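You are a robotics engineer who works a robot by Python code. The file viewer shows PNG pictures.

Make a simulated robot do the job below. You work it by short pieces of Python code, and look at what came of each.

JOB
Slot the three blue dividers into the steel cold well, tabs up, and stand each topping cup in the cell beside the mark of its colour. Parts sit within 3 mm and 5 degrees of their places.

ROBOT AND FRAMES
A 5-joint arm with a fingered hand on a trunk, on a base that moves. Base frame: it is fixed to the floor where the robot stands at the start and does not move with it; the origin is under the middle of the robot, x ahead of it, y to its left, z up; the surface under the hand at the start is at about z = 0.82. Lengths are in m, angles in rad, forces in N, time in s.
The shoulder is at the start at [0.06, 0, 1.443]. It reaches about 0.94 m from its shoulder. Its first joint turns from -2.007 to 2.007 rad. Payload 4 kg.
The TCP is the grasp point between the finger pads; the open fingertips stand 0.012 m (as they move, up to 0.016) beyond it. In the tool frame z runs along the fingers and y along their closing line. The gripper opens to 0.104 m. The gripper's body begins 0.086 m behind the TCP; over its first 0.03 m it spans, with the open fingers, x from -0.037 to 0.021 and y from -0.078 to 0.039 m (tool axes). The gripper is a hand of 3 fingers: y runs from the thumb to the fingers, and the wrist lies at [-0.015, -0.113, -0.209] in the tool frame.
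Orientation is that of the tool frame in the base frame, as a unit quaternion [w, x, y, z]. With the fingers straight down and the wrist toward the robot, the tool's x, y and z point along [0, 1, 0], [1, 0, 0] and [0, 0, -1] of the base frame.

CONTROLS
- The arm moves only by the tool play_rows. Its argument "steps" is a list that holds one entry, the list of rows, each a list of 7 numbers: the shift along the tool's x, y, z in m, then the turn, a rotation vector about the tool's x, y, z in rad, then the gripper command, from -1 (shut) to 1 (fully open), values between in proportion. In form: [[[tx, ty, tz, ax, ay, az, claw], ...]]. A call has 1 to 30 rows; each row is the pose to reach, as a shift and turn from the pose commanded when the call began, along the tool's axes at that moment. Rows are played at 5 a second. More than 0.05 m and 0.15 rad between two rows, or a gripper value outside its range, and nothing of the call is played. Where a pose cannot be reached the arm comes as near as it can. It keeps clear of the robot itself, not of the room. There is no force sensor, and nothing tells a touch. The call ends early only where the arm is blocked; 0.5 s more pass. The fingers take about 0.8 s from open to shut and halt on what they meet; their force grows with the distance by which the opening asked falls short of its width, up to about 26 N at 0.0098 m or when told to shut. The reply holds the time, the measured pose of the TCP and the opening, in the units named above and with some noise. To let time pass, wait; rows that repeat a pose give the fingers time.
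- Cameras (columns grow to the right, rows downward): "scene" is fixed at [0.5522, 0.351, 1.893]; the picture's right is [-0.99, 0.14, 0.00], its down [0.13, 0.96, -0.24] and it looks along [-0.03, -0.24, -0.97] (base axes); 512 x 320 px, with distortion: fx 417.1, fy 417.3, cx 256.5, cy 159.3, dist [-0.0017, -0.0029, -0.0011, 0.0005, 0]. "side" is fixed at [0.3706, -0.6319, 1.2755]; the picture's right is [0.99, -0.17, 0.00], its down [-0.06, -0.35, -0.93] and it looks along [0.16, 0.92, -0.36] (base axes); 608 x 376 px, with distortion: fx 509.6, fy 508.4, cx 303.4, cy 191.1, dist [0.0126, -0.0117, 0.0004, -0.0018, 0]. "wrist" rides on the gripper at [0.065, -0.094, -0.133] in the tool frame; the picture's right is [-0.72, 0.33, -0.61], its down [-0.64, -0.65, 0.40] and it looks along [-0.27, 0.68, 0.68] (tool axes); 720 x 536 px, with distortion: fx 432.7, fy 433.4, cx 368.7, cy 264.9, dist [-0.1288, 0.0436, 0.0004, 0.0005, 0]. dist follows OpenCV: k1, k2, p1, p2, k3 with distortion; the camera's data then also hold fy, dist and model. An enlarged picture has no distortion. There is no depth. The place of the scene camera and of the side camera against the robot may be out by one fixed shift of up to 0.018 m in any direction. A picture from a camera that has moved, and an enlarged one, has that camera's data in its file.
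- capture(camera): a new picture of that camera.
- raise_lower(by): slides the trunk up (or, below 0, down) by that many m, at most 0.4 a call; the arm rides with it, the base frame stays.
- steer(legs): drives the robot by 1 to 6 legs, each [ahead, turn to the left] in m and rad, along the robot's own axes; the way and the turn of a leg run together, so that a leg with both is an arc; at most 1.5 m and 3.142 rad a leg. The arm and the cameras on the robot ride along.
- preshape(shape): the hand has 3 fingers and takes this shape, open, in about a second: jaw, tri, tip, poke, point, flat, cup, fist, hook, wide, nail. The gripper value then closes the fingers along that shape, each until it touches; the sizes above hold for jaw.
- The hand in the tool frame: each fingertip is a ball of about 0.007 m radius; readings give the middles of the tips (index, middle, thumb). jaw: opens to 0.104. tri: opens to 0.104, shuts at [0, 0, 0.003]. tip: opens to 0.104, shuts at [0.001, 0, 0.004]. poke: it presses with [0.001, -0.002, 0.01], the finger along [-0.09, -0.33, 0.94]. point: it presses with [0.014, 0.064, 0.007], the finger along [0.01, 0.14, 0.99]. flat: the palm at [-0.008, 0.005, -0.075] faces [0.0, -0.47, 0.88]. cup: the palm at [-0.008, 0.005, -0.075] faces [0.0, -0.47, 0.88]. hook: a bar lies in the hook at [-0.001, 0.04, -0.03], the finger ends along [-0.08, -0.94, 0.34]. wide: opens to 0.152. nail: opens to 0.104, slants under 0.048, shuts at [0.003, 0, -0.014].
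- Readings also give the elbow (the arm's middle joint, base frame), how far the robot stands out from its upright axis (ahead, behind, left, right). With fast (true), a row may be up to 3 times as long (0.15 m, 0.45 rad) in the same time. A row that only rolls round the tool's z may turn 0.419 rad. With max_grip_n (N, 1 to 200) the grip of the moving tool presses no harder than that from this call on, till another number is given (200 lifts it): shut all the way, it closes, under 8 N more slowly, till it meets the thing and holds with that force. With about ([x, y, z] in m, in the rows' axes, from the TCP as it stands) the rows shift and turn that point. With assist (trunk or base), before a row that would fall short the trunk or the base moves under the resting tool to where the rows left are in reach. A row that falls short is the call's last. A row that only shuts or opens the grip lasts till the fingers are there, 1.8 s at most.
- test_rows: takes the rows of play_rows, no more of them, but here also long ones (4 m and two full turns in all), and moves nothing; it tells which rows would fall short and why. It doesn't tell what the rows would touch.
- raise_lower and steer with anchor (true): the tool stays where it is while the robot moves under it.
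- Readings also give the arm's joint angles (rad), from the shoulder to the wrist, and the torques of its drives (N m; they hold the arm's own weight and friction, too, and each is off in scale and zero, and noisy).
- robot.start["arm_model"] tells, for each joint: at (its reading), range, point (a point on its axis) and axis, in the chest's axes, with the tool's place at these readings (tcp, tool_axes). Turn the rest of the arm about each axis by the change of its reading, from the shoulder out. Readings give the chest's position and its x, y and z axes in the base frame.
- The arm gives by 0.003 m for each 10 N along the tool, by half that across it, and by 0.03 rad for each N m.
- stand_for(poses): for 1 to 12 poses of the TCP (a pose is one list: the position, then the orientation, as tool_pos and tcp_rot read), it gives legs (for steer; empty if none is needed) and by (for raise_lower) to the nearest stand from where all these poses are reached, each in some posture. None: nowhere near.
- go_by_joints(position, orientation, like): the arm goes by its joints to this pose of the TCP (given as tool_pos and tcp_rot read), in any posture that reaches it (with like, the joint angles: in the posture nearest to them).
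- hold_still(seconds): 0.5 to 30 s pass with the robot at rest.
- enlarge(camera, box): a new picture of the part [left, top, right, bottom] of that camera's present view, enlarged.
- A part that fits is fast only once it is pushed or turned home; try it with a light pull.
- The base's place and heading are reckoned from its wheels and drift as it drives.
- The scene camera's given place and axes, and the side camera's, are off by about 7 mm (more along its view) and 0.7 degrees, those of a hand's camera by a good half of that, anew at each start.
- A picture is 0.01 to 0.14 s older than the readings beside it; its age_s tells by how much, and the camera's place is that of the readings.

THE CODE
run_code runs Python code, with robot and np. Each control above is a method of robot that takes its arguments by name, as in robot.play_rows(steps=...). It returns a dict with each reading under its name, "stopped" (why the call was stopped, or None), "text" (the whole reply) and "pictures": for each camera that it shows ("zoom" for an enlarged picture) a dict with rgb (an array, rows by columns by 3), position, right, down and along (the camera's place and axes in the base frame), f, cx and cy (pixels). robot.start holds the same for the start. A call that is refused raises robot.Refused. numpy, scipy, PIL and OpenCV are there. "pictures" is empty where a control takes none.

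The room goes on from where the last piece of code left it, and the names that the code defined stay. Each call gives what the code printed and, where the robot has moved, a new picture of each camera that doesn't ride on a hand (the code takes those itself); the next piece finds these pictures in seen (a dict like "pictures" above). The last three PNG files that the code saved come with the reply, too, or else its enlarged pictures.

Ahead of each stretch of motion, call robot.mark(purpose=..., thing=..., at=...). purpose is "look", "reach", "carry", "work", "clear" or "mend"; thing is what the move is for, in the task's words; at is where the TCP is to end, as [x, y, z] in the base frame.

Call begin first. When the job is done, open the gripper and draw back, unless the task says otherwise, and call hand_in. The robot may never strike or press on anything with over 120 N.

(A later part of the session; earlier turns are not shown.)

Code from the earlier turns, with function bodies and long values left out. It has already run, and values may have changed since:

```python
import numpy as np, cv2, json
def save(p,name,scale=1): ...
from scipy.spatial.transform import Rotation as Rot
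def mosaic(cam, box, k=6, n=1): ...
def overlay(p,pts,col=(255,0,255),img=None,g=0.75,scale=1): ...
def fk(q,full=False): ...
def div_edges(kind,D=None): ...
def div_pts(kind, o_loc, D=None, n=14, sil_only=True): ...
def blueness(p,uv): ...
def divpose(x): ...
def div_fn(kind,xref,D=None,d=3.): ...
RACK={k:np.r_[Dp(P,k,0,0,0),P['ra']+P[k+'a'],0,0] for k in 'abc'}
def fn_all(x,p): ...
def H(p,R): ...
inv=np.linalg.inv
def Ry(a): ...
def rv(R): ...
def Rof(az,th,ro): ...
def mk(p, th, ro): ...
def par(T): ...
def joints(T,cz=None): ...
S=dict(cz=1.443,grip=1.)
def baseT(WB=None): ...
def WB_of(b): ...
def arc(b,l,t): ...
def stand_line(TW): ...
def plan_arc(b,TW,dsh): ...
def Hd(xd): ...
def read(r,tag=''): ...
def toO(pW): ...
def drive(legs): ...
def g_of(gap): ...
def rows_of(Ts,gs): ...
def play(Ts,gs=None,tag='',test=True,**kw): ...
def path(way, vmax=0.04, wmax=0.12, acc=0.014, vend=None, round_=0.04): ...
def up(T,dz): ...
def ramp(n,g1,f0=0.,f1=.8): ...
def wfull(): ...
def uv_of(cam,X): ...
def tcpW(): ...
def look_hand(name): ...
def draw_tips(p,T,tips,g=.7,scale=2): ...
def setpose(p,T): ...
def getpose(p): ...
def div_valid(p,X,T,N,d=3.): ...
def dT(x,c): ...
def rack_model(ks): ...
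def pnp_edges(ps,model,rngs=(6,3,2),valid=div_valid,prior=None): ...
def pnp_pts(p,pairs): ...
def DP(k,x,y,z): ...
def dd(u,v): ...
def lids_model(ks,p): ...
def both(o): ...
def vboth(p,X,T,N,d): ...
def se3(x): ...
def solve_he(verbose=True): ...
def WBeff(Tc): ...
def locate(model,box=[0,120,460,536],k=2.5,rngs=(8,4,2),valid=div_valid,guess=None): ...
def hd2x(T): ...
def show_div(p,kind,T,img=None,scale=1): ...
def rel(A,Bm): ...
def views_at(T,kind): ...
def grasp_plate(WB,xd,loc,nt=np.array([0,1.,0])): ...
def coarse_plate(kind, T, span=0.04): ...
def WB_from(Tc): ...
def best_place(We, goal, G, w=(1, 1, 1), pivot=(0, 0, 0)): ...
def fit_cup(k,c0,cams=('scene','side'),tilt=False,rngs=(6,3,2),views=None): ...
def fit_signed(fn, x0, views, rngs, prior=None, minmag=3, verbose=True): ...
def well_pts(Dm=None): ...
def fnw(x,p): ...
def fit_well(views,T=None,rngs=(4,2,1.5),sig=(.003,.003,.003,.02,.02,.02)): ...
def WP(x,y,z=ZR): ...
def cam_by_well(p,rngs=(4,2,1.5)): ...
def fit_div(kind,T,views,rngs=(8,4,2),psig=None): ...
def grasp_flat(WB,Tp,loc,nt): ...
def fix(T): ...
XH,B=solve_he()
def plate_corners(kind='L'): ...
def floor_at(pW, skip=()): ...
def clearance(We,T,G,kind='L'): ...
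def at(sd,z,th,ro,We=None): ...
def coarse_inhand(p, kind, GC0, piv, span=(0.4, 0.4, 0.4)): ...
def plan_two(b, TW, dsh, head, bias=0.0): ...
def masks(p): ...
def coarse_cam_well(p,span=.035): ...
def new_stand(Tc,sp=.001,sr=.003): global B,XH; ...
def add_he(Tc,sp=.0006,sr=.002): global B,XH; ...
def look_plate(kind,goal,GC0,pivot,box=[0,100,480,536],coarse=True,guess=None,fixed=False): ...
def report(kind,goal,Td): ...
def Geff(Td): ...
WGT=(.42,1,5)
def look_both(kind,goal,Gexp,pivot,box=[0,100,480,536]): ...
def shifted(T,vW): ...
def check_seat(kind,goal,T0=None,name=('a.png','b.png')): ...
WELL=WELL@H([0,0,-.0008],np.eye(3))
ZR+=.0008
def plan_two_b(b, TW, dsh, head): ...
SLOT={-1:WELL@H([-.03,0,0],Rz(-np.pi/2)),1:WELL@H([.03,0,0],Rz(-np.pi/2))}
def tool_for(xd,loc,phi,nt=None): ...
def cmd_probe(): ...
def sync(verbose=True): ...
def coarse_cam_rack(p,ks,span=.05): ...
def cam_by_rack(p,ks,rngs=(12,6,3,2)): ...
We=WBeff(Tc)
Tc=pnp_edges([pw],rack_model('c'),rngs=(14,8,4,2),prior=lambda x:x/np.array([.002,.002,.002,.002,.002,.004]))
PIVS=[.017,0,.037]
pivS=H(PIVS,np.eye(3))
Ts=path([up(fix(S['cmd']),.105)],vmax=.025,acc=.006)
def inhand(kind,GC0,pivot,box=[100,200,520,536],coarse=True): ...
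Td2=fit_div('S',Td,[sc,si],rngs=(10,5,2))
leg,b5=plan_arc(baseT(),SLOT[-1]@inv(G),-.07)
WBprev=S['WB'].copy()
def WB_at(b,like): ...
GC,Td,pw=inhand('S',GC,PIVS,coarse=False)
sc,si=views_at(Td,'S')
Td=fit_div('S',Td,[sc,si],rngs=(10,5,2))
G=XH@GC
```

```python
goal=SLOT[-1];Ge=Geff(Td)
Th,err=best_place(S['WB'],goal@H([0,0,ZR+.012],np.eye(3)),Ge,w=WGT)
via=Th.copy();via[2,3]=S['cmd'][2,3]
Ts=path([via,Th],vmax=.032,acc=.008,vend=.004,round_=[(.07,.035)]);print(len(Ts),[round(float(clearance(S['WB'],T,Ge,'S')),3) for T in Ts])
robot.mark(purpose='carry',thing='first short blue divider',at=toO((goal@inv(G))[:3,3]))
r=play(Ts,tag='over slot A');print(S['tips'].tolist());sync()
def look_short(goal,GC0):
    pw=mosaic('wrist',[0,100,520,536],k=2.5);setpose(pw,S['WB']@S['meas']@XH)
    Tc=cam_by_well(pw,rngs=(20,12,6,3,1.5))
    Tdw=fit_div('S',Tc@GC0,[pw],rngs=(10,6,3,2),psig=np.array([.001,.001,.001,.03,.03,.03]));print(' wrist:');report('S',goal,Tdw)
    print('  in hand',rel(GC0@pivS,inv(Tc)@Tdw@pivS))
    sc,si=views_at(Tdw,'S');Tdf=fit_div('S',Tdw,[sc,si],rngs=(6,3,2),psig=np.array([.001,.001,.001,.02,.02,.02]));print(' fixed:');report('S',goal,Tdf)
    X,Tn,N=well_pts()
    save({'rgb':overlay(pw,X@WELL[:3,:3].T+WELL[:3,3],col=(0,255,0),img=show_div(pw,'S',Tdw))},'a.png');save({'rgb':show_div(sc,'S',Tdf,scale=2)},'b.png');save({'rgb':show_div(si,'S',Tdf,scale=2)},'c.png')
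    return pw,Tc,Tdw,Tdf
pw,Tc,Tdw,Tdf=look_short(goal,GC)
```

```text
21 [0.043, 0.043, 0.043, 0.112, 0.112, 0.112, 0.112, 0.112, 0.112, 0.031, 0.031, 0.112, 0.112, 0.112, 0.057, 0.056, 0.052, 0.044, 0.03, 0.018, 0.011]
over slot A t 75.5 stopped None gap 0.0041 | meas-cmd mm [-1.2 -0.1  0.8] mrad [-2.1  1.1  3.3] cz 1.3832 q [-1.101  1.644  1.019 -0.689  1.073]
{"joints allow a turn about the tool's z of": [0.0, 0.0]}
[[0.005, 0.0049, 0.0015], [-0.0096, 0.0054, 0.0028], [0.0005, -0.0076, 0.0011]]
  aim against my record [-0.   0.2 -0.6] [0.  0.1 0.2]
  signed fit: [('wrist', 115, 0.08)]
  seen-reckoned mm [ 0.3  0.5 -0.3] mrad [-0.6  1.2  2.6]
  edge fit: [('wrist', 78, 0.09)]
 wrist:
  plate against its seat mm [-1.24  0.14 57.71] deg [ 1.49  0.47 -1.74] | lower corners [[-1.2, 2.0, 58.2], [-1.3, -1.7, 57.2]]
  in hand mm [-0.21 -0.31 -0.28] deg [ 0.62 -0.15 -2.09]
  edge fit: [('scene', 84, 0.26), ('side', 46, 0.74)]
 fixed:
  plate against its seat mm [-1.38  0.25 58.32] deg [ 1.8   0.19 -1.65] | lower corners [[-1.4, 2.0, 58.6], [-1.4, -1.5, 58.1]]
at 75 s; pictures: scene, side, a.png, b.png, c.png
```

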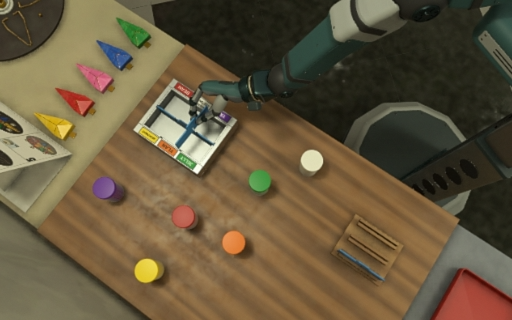

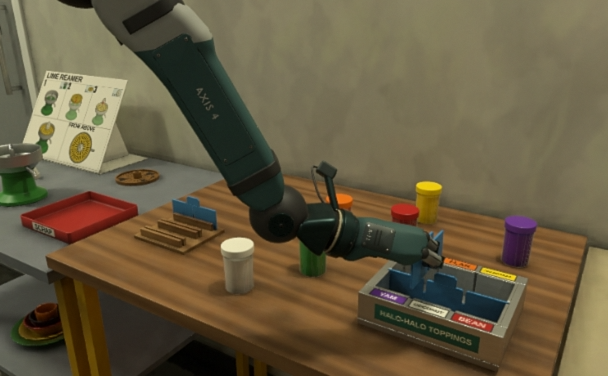

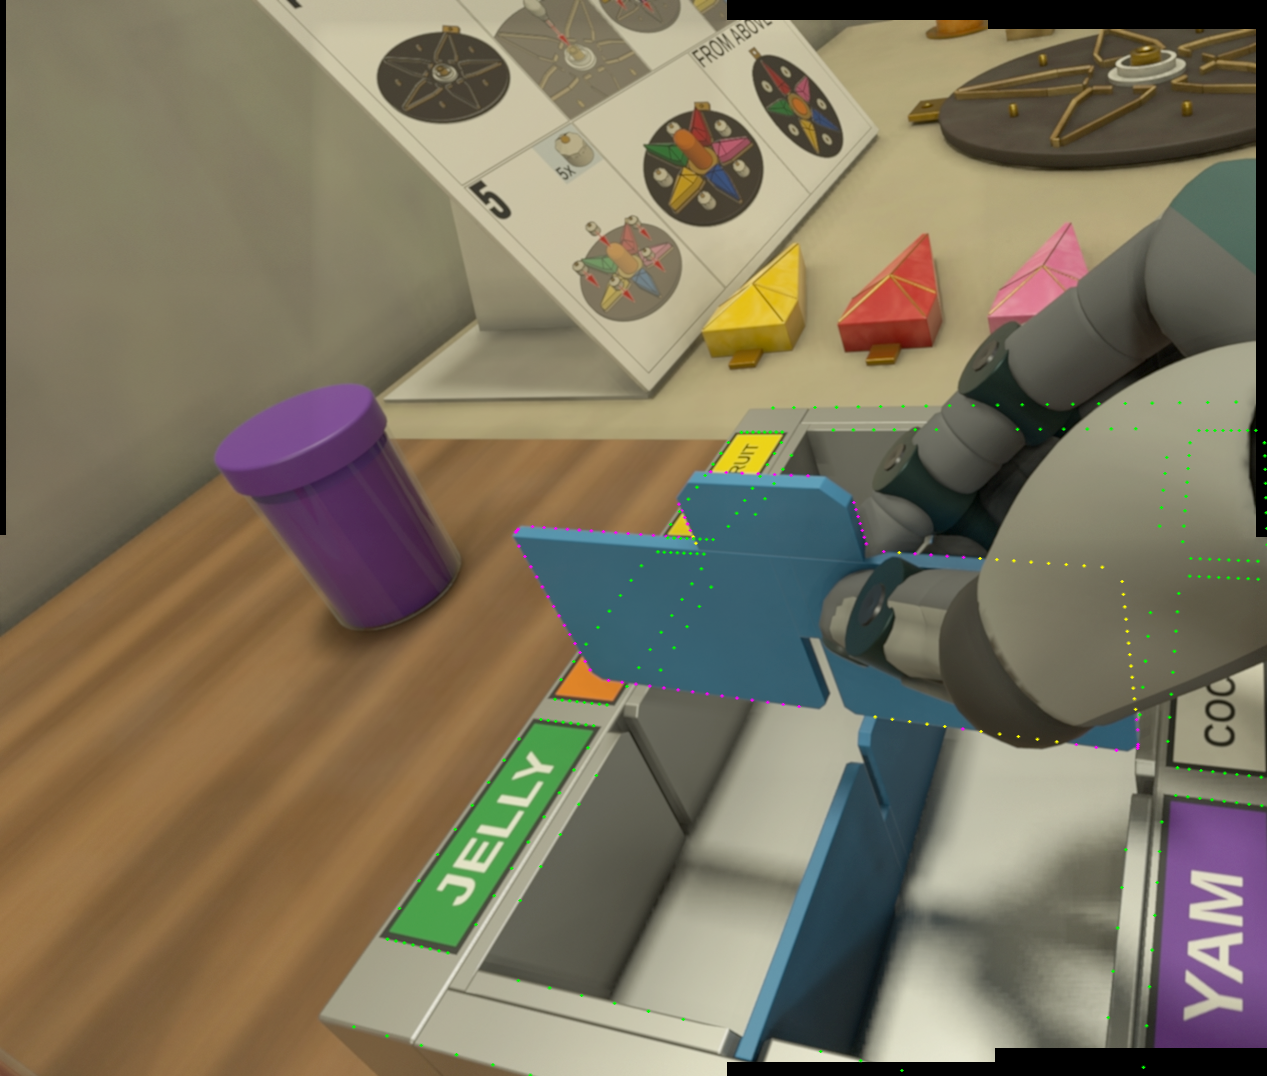

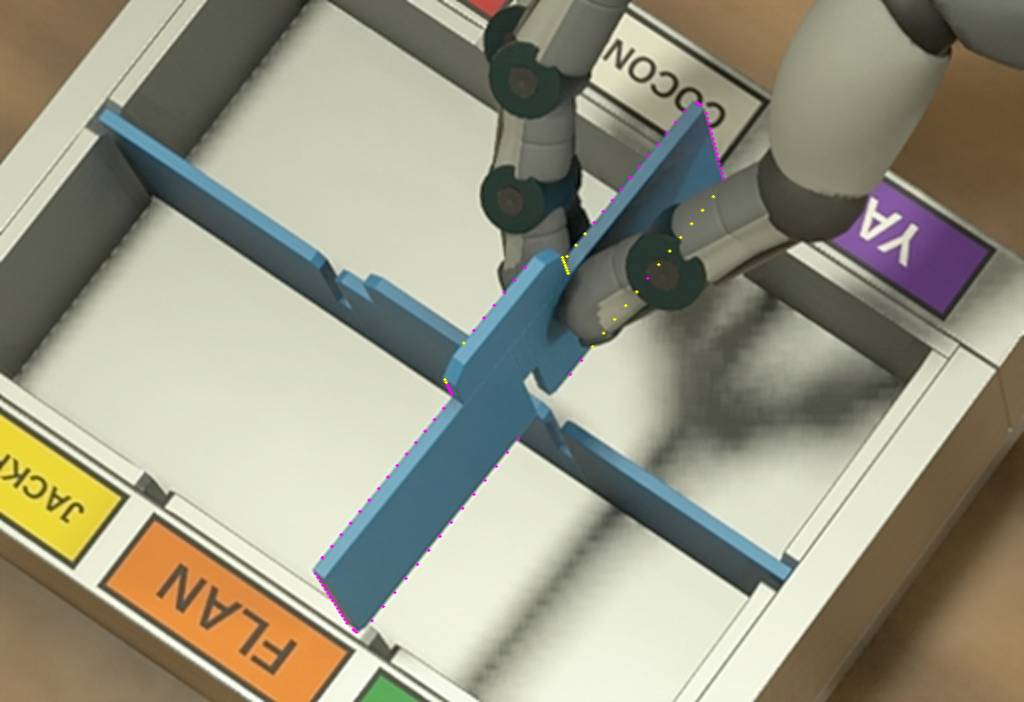

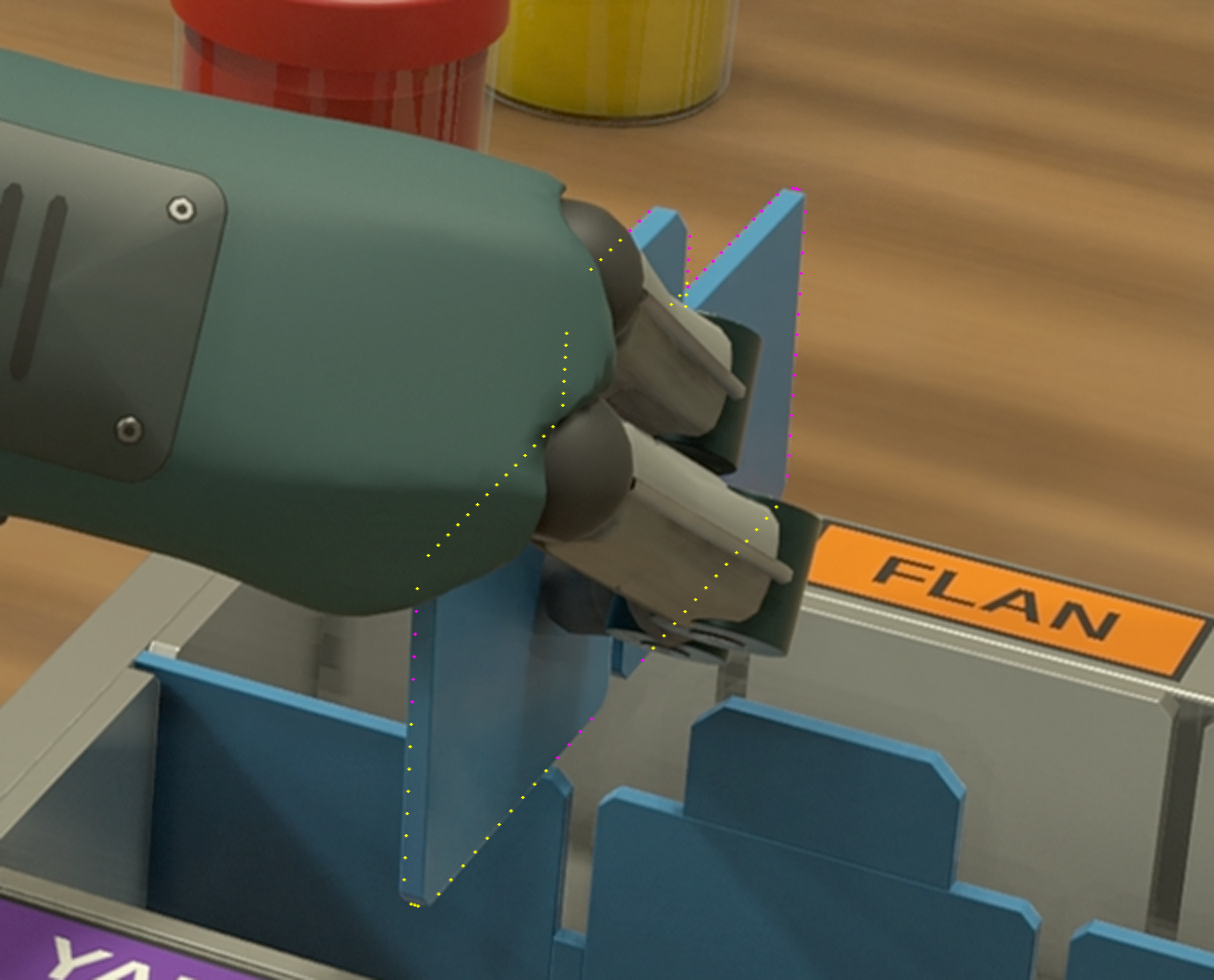

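```python
def mean_pose(A,Bm,w=.5):
    E=inv(A)@Bm;return A@H(E[:3,3]*w,Rot.from_rotvec(rv(E[:3,:3])*w).as_matrix())
GC=inv(Tc)@Tdw;add_he(Tc)
Td=mean_pose(Tdw,Tdf);Ge=Geff(Td)
for w in[(1,1,1),(1,1,2),(.6,1,2),(.6,1,3),(1,1,5),(.42,1,5)]:
    T,err=best_place(S['WB'],goal@H([0,0,ZR+.004],np.eye(3)),Ge,w=w);print(w,err.round(2),joints(T))
```

```text
stand [-0.1132 -0.0472 -0.4053]
(1, 1, 1) [ 0.55 -0.66 -1.73] (array([-1.0985393 ,  1.668464  ,  0.98079888, -0.65289734,  1.07124296]), np.float64(0.6475272166012972))
(1, 1, 2) [ 1.33 -1.7  -1.08] (array([-1.0996939 ,  1.66506312,  0.98226209, -0.6494664 ,  1.04641902]), np.float64(0.6473362532207548))
(0.6, 1, 2) [ 2.72 -1.28 -0.82] (array([-1.10015909,  1.67451496,  0.98033696, -0.6800197 ,  1.03544862]), np.float64(0.6475874298897695))
(0.6, 1, 3) [ 3.41 -1.66 -0.47] (array([-1.10082735,  1.67521815,  0.98055384, -0.68572413,  1.02140964]), np.float64(0.6475591628289147))
(1, 1, 5) [ 2.2  -2.98 -0.29] (array([-1.10111788,  1.66043582,  0.98395693, -0.64316893,  1.01694919]), np.float64(0.6471146263105686))
(0.42, 1, 5) [ 5.14 -1.28 -0.13] (array([-1.10152994,  1.68694935,  0.97674441, -0.72080891,  1.00584479]), np.float64(0.6480545560005773))
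at 75 s; pictures: none, as the robot has not moved
```

```python
WE=(.6,1,2)
T,err=best_place(S['WB'],goal@H([0,0,ZR+.0045],np.eye(3)),Ge,w=WE);print(err)
Ts=path([T],vmax=.005,wmax=.02,acc=.004);print(len(Ts))
r=play(Ts,tag='at rim A');print(S['tips'].tolist())
pw,Tc,Tdw,Tdf=look_short(goal,GC);GC=inv(Tc)@Tdw
```

```text
[ 2.71588697 -1.27858287 -0.82255859]
3
at rim A t 76.4 stopped None gap 0.0041 | meas-cmd mm [-1.1  1.1  0.8] mrad [-0.2  5.4  0.3] cz 1.3832 q [-1.101  1.667  0.986 -0.675  1.038]
{"joints allow a turn about the tool's z of": [0.0, 0.0]}
[[0.005, 0.0049, 0.0015], [-0.011, 0.0047, 0.0033], [0.0005, -0.0076, 0.0011]]
  signed fit: [('wrist', 135, 0.09)]
  seen-reckoned mm [ 0.6 -1.   0.7] mrad [ 1.8  2.1 -0.5]
  edge fit: [('wrist', 78, 0.12)]
 wrist:
  plate against its seat mm [-0.34  1.03 49.26] deg [ 2.33 -1.14 -1.2 ] | lower corners [[-0.3, 2.4, 48.1], [-0.4, -0.3, 50.5]]
  in hand mm [ 0.09 -0.04  0.03] deg [ 0.03 -0.33 -0.1 ]
  edge fit: [('scene', 90, 0.23), ('side', 40, 0.82)]
 fixed:
  plate against its seat mm [-0.28  1.27 49.89] deg [ 2.72 -1.6  -1.1 ] | lower corners [[-0.2, 2.5, 48.2], [-0.3, 0.0, 51.6]]
at 76 s; pictures: scene, side, a.png, b.png, c.png
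```

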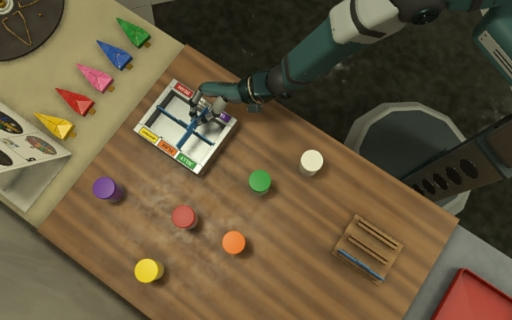

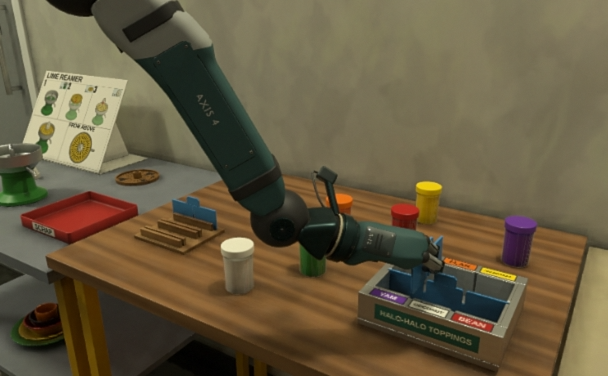

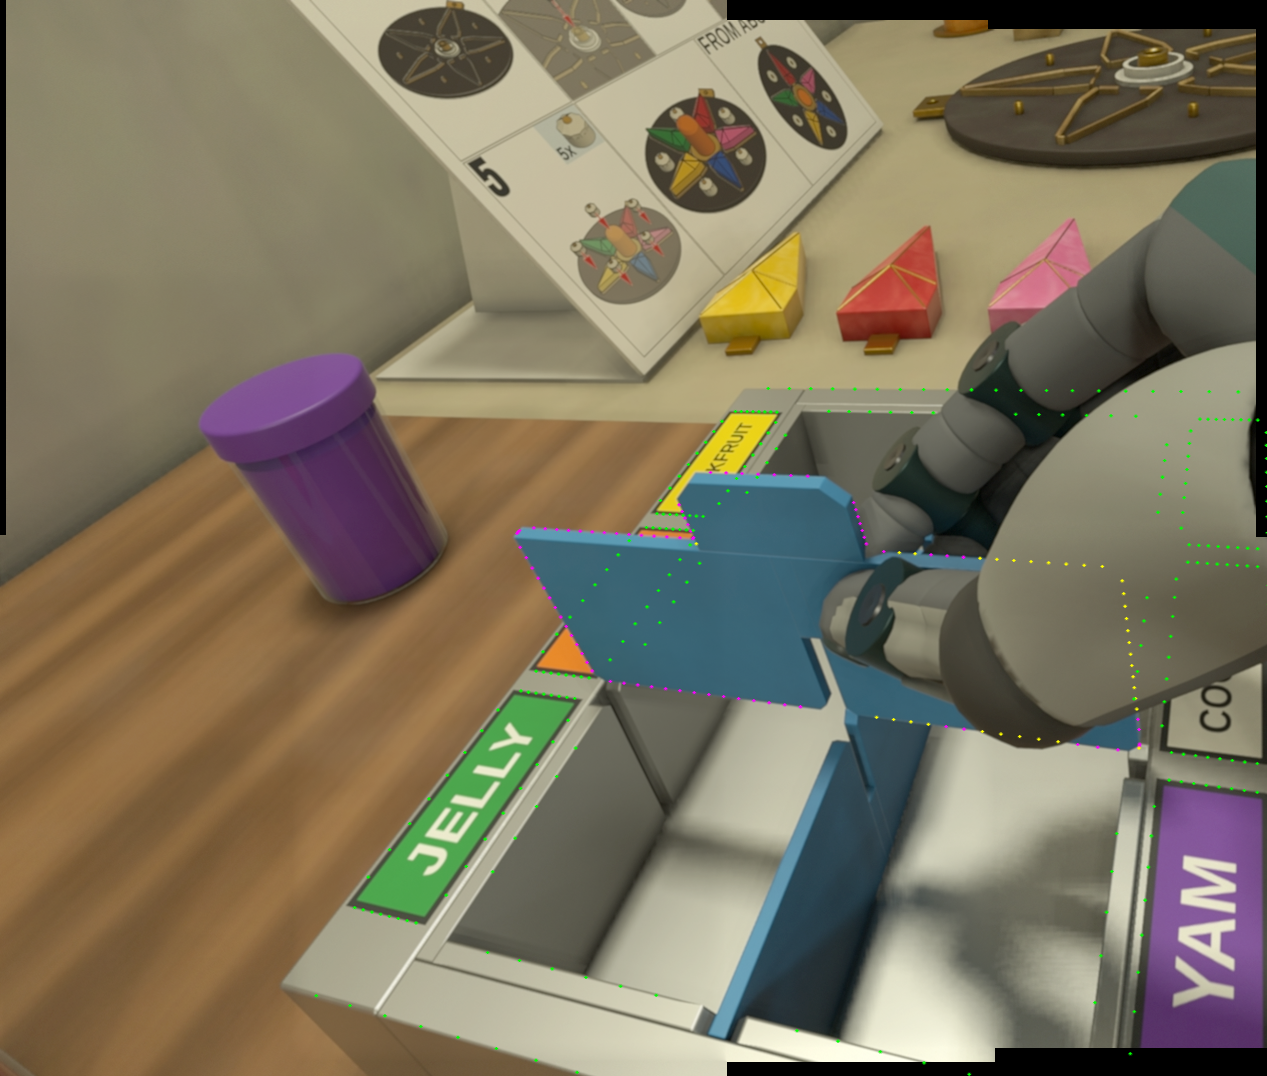

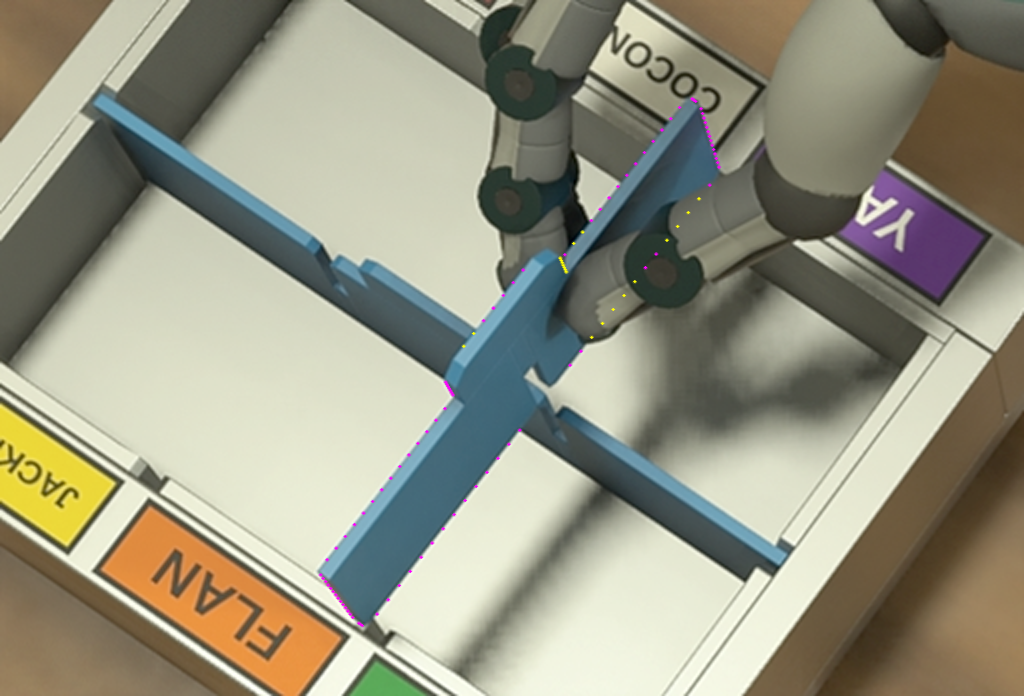

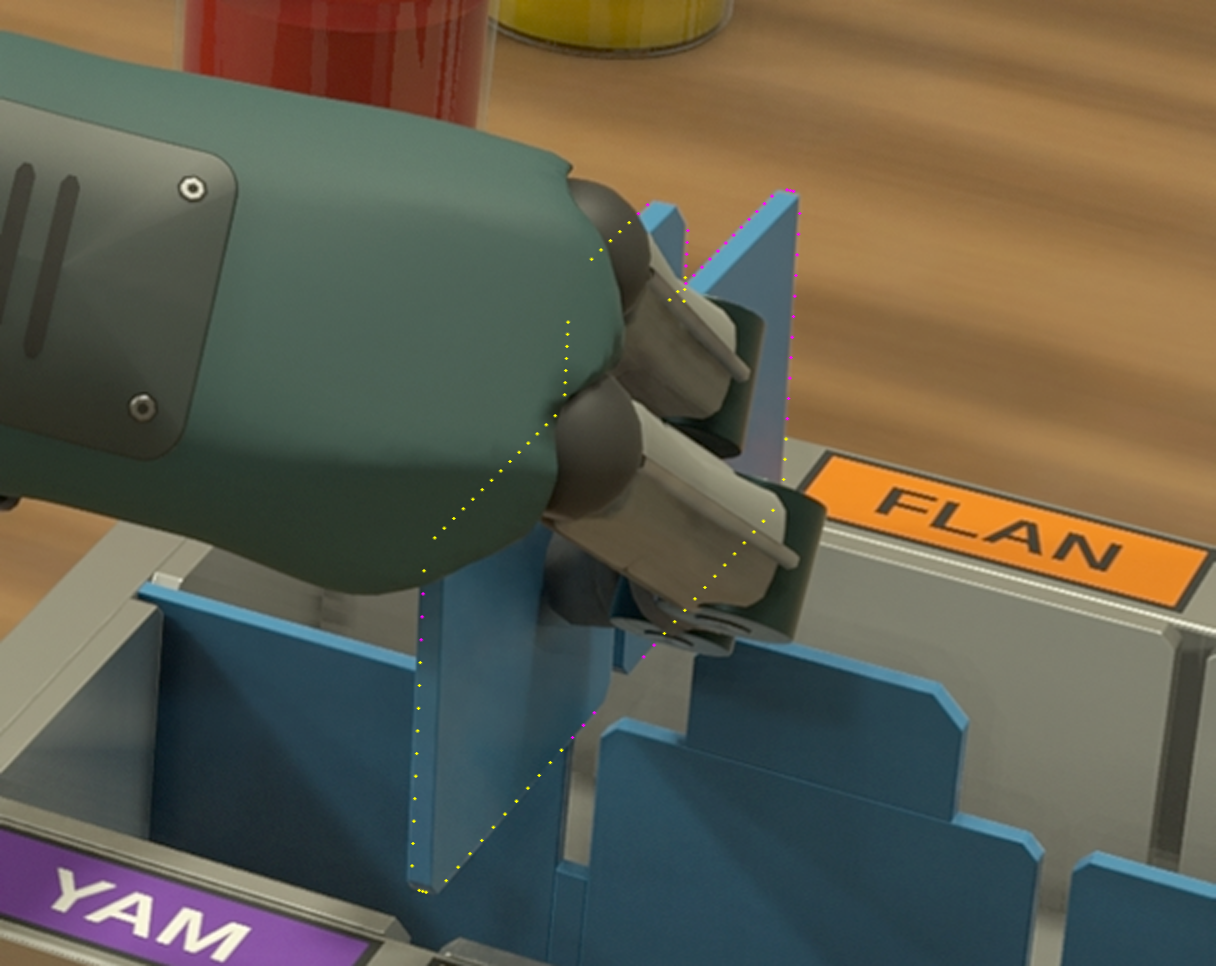

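```python
Rg=goal[:3,:3]
T1=shifted(S['cmd'],Rg@[.0003,-.0014,-.0015]);T2=shifted(S['cmd'],Rg@[.0003,-.0012,-.0155])
Ts=[T1]+[shifted(S['cmd'],Rg@[.0003,-.0013,-z]) for z in(.0045,.008,.012)]+[T2]
r=play(Ts,tag='in slots A');print(S['tips'].tolist())
pw,Tc,Tdw,Tdf=look_short(goal,GC);GC=inv(Tc)@Tdw
```

```text
in slots A t 77.8 stopped None gap 0.0033 | meas-cmd mm [0.3 2.5 1.7] mrad [ 2.8 -4.7  2.1] cz 1.3832 q [-1.103  1.719  0.918 -0.667  1.037]
{"joints allow a turn about the tool's z of": [0.0, 0.0]}
[[0.005, 0.0049, 0.0015], [-0.0122, 0.0048, 0.0034], [0.0009, -0.0068, 0.0013]]
  signed fit: [('wrist', 150, 0.09)]
  seen-reckoned mm [-0.9  0.5  1.6] mrad [0.1 2.3 2.6]
  edge fit: [('wrist', 69, 0.11)]
 wrist:
  plate against its seat mm [ 2.05  0.07 34.24] deg [ 2.49 -8.67 -0.43] | lower corners [[2.8, 0.7, 24.9], [1.3, -0.6, 43.5]]
  in hand mm [-0.77  0.01  0.43] deg [-0.37 -7.37  0.64]
  edge fit: [('scene', 81, 0.25), ('side', 30, 0.79)]
 fixed:
  plate against its seat mm [ 1.97  0.34 34.87] deg [ 2.82 -9.21 -0.46] | lower corners [[2.8, 1.1, 25.0], [1.2, -0.4, 44.7]]
at 78 s; pictures: scene, side, a.png, b.png, c.png
```

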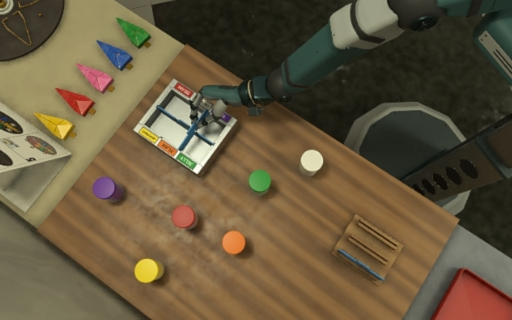

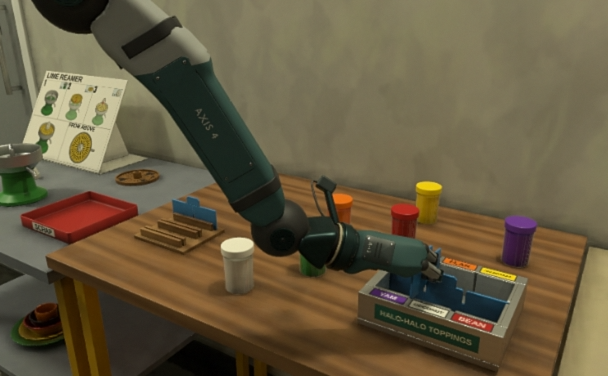

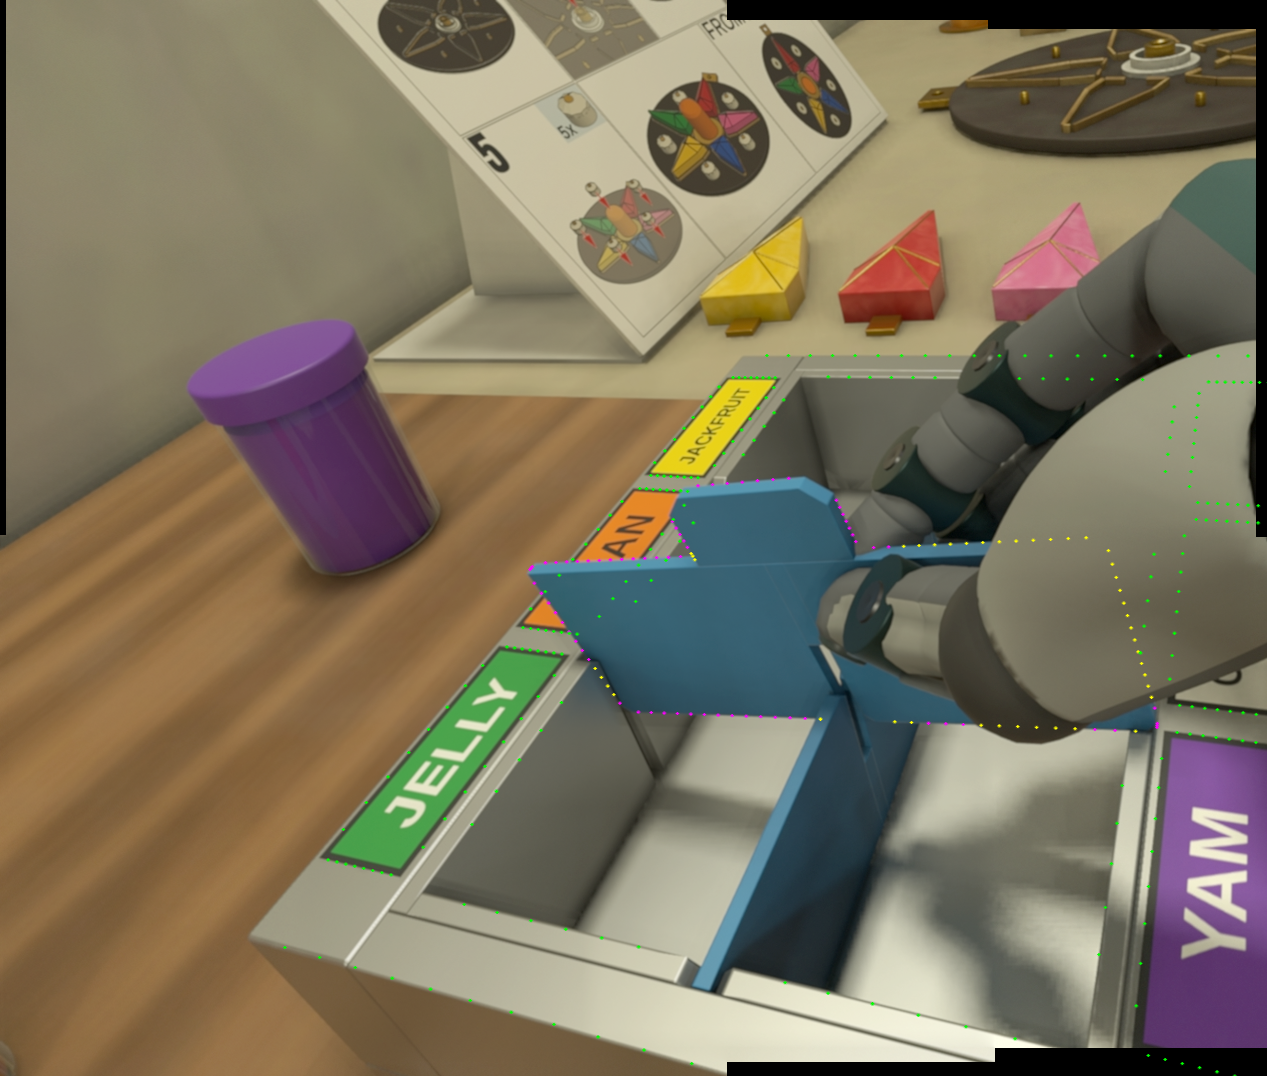

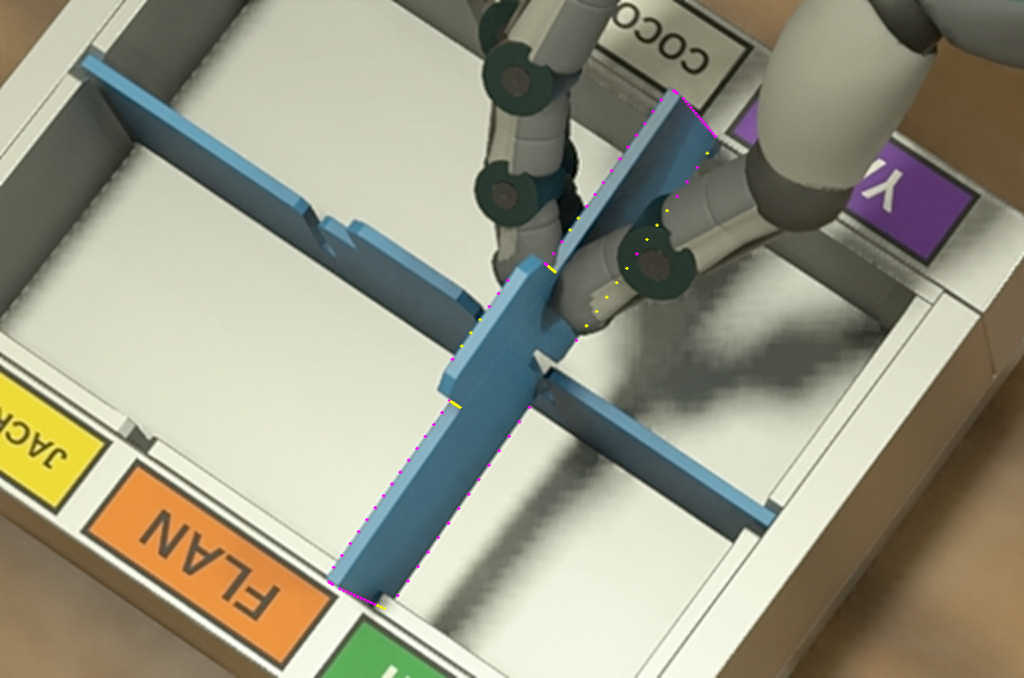

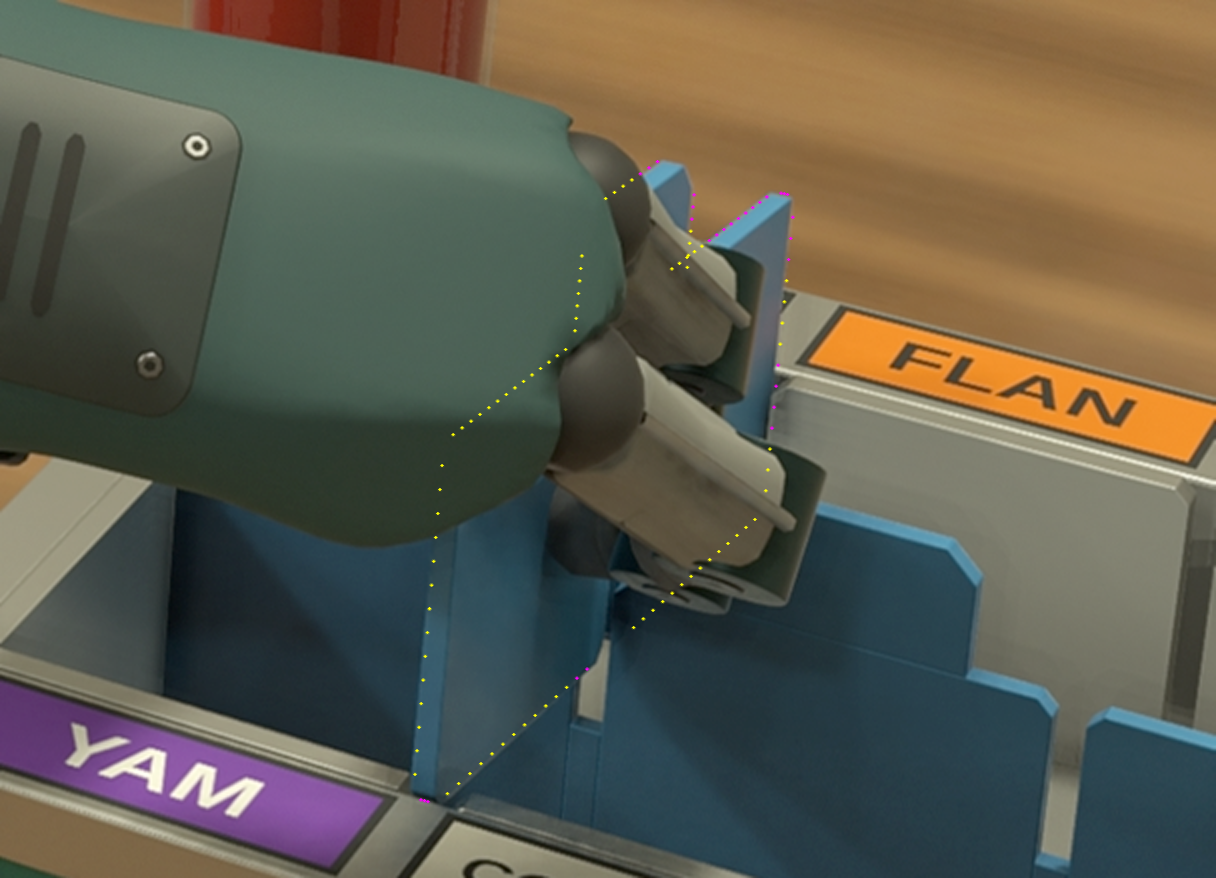

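```python
robot.mark(purpose='mend',thing='first short blue divider',at=toO((S['WB']@up(S['cmd'],.006))[:3,3]))
r=play([up(S['cmd'],.003),up(S['cmd'],.006)],tag='ease A');print(S['tips'].tolist())
pw,Tc,Tdw,Tdf=look_short(goal,GC);GC=inv(Tc)@Tdw
```

```text
ease A t 78.6 stopped None gap 0.004 | meas-cmd mm [ 1.1  0.6 -0.6] mrad [-0.3  1.8 -2.1] cz 1.3831 q [-1.103  1.702  0.946 -0.672  1.038]
{"joints allow a turn about the tool's z of": [0.0, 0.0]}
[[0.005, 0.0049, 0.0015], [-0.0111, 0.0057, 0.0031], [-0.0008, -0.0065, 0.0018]]
  signed fit: [('wrist', 148, 0.08)]
  seen-reckoned mm [-1.3  1.   0.9] mrad [-0.9 -0.4  5.8]
  edge fit: [('wrist', 75, 0.08)]
 wrist:
  plate against its seat mm [ 1.64 -0.   37.98] deg [ 2.78 -5.31 -0.53] | lower corners [[1.9, 0.7, 32.3], [1.4, -0.7, 43.7]]
  in hand mm [0.35 0.16 0.03] deg [ 0.54  3.43 -0.16]
  edge fit: [('scene', 89, 0.22), ('side', 36, 0.51)]
 fixed:
  plate against its seat mm [ 1.57  0.35 38.58] deg [ 3.12 -5.77 -0.35] | lower corners [[1.9, 0.9, 32.4], [1.3, -0.2, 44.8]]
at 79 s; pictures: scene, side, a.png, b.png, c.png
```

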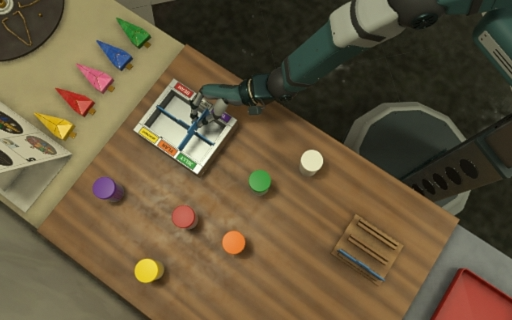

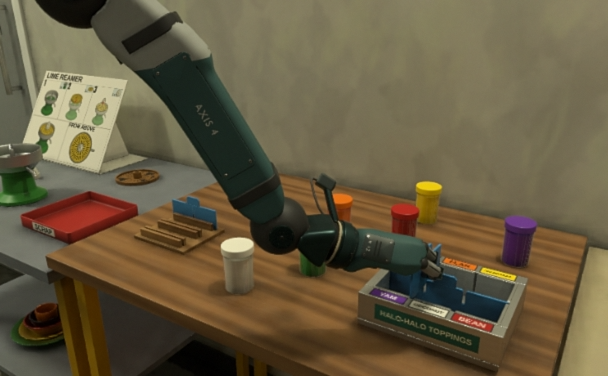

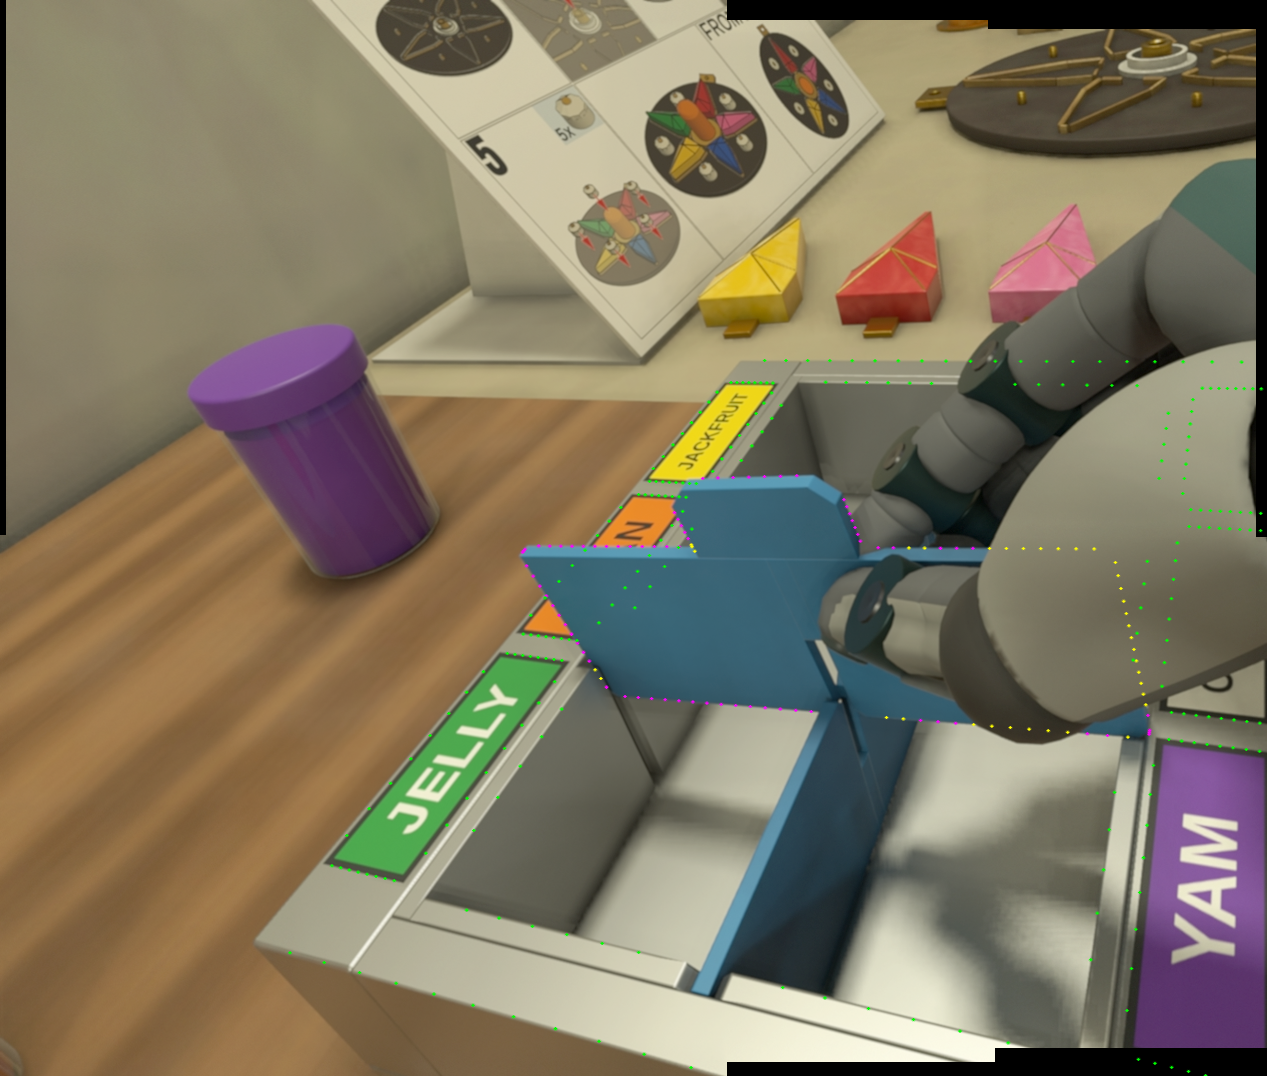

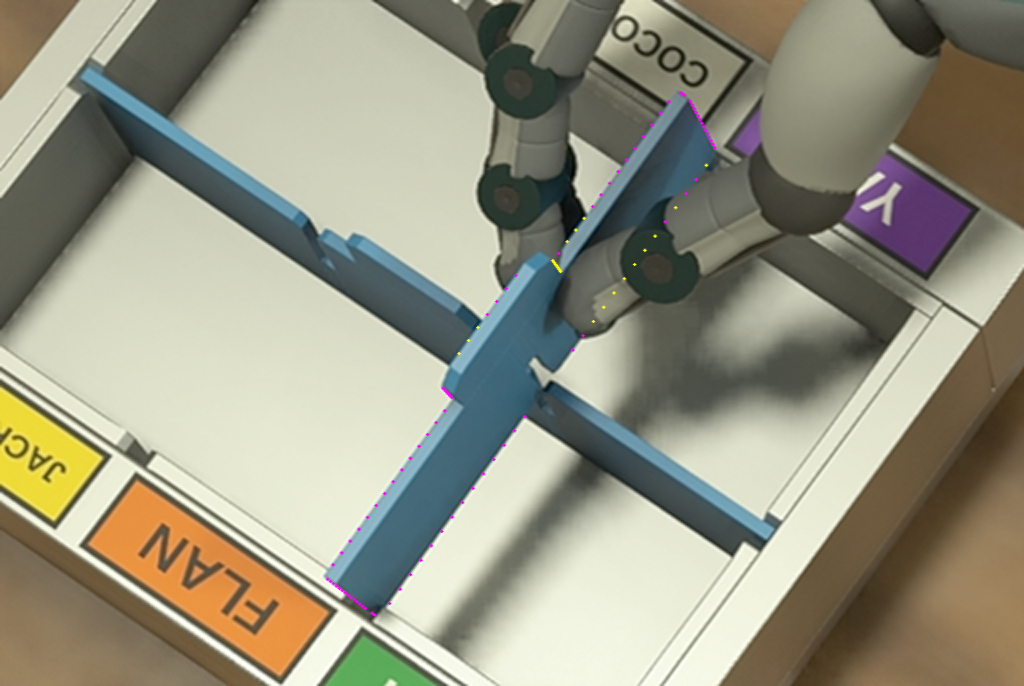

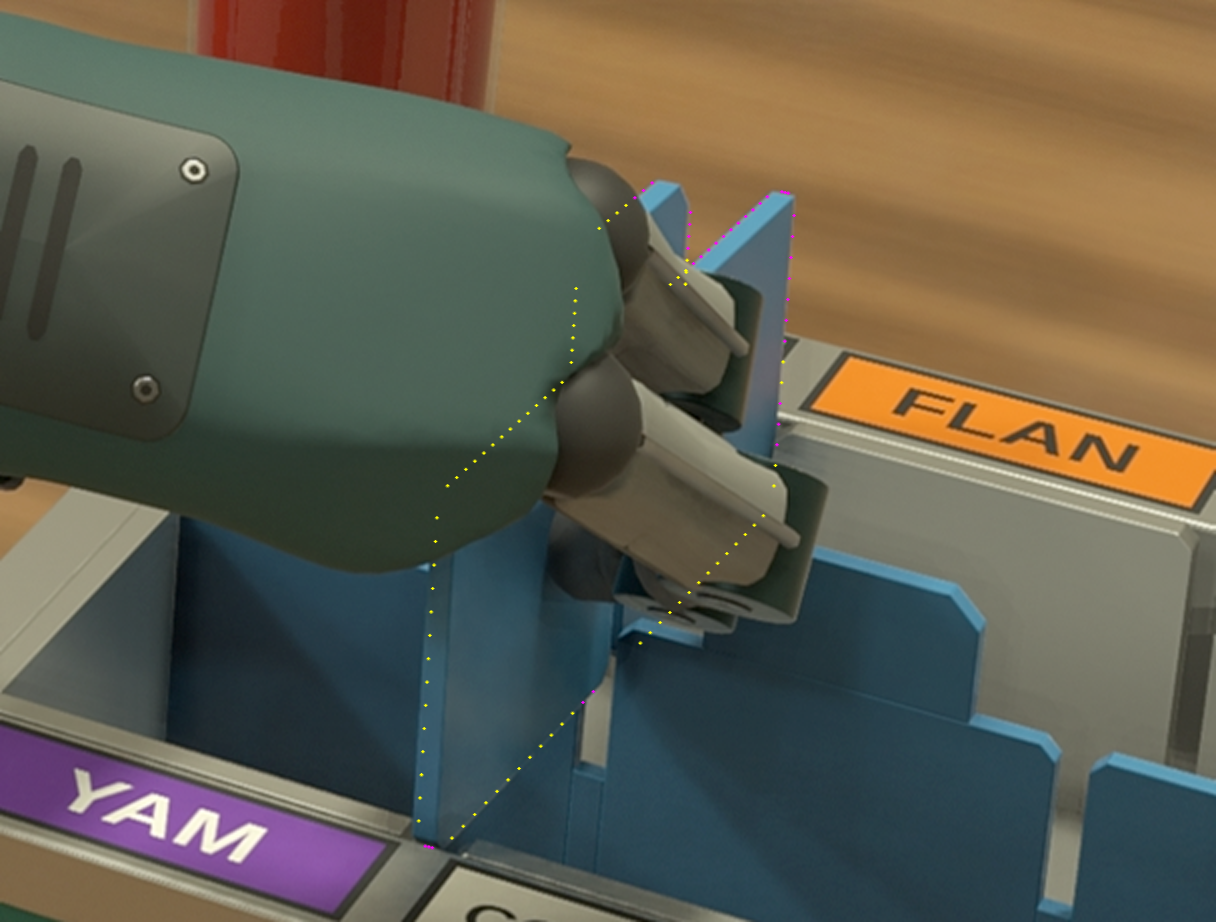

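```python
r=play([up(S['cmd'],.004)],tag='ease A');print(S['tips'].tolist())
pw,Tc,Tdw,Tdf=look_short(goal,GC);GC=inv(Tc)@Tdw
```

```text
ease A t 79.4 stopped None gap 0.004 | meas-cmd mm [ 0.1 -0.1 -1.4] mrad [-0.3  3.6 -1.2] cz 1.3823 q [-1.101  1.688  0.967 -0.679  1.038]
{"joints allow a turn about the tool's z of": [0.0, 0.0]}
[[0.005, 0.0049, 0.0015], [-0.0111, 0.0057, 0.0031], [-0.0008, -0.0065, 0.0018]]
  signed fit: [('wrist', 145, 0.08)]
  seen-reckoned mm [-0.7 -0.1  0.6] mrad [-2.6 -0.6  3.6]
  edge fit: [('wrist', 78, 0.12)]
 wrist:
  plate against its seat mm [ 2.43  0.17 40.83] deg [ 3.62 -4.07 -0.48] | lower corners [[2.6, 0.8, 36.5], [2.3, -0.5, 45.2]]
  in hand mm [ 0.18  0.15 -0.41] deg [0.92 1.31 0.04]
  edge fit: [('scene', 90, 0.37), ('side', 35, 0.42)]
 fixed:
  plate against its seat mm [ 2.45  0.39 41.55] deg [ 3.96 -4.54 -0.32] | lower corners [[2.6, 0.9, 36.7], [2.3, -0.1, 46.4]]
at 79 s; pictures: scene, side, a.png, b.png, c.png
```

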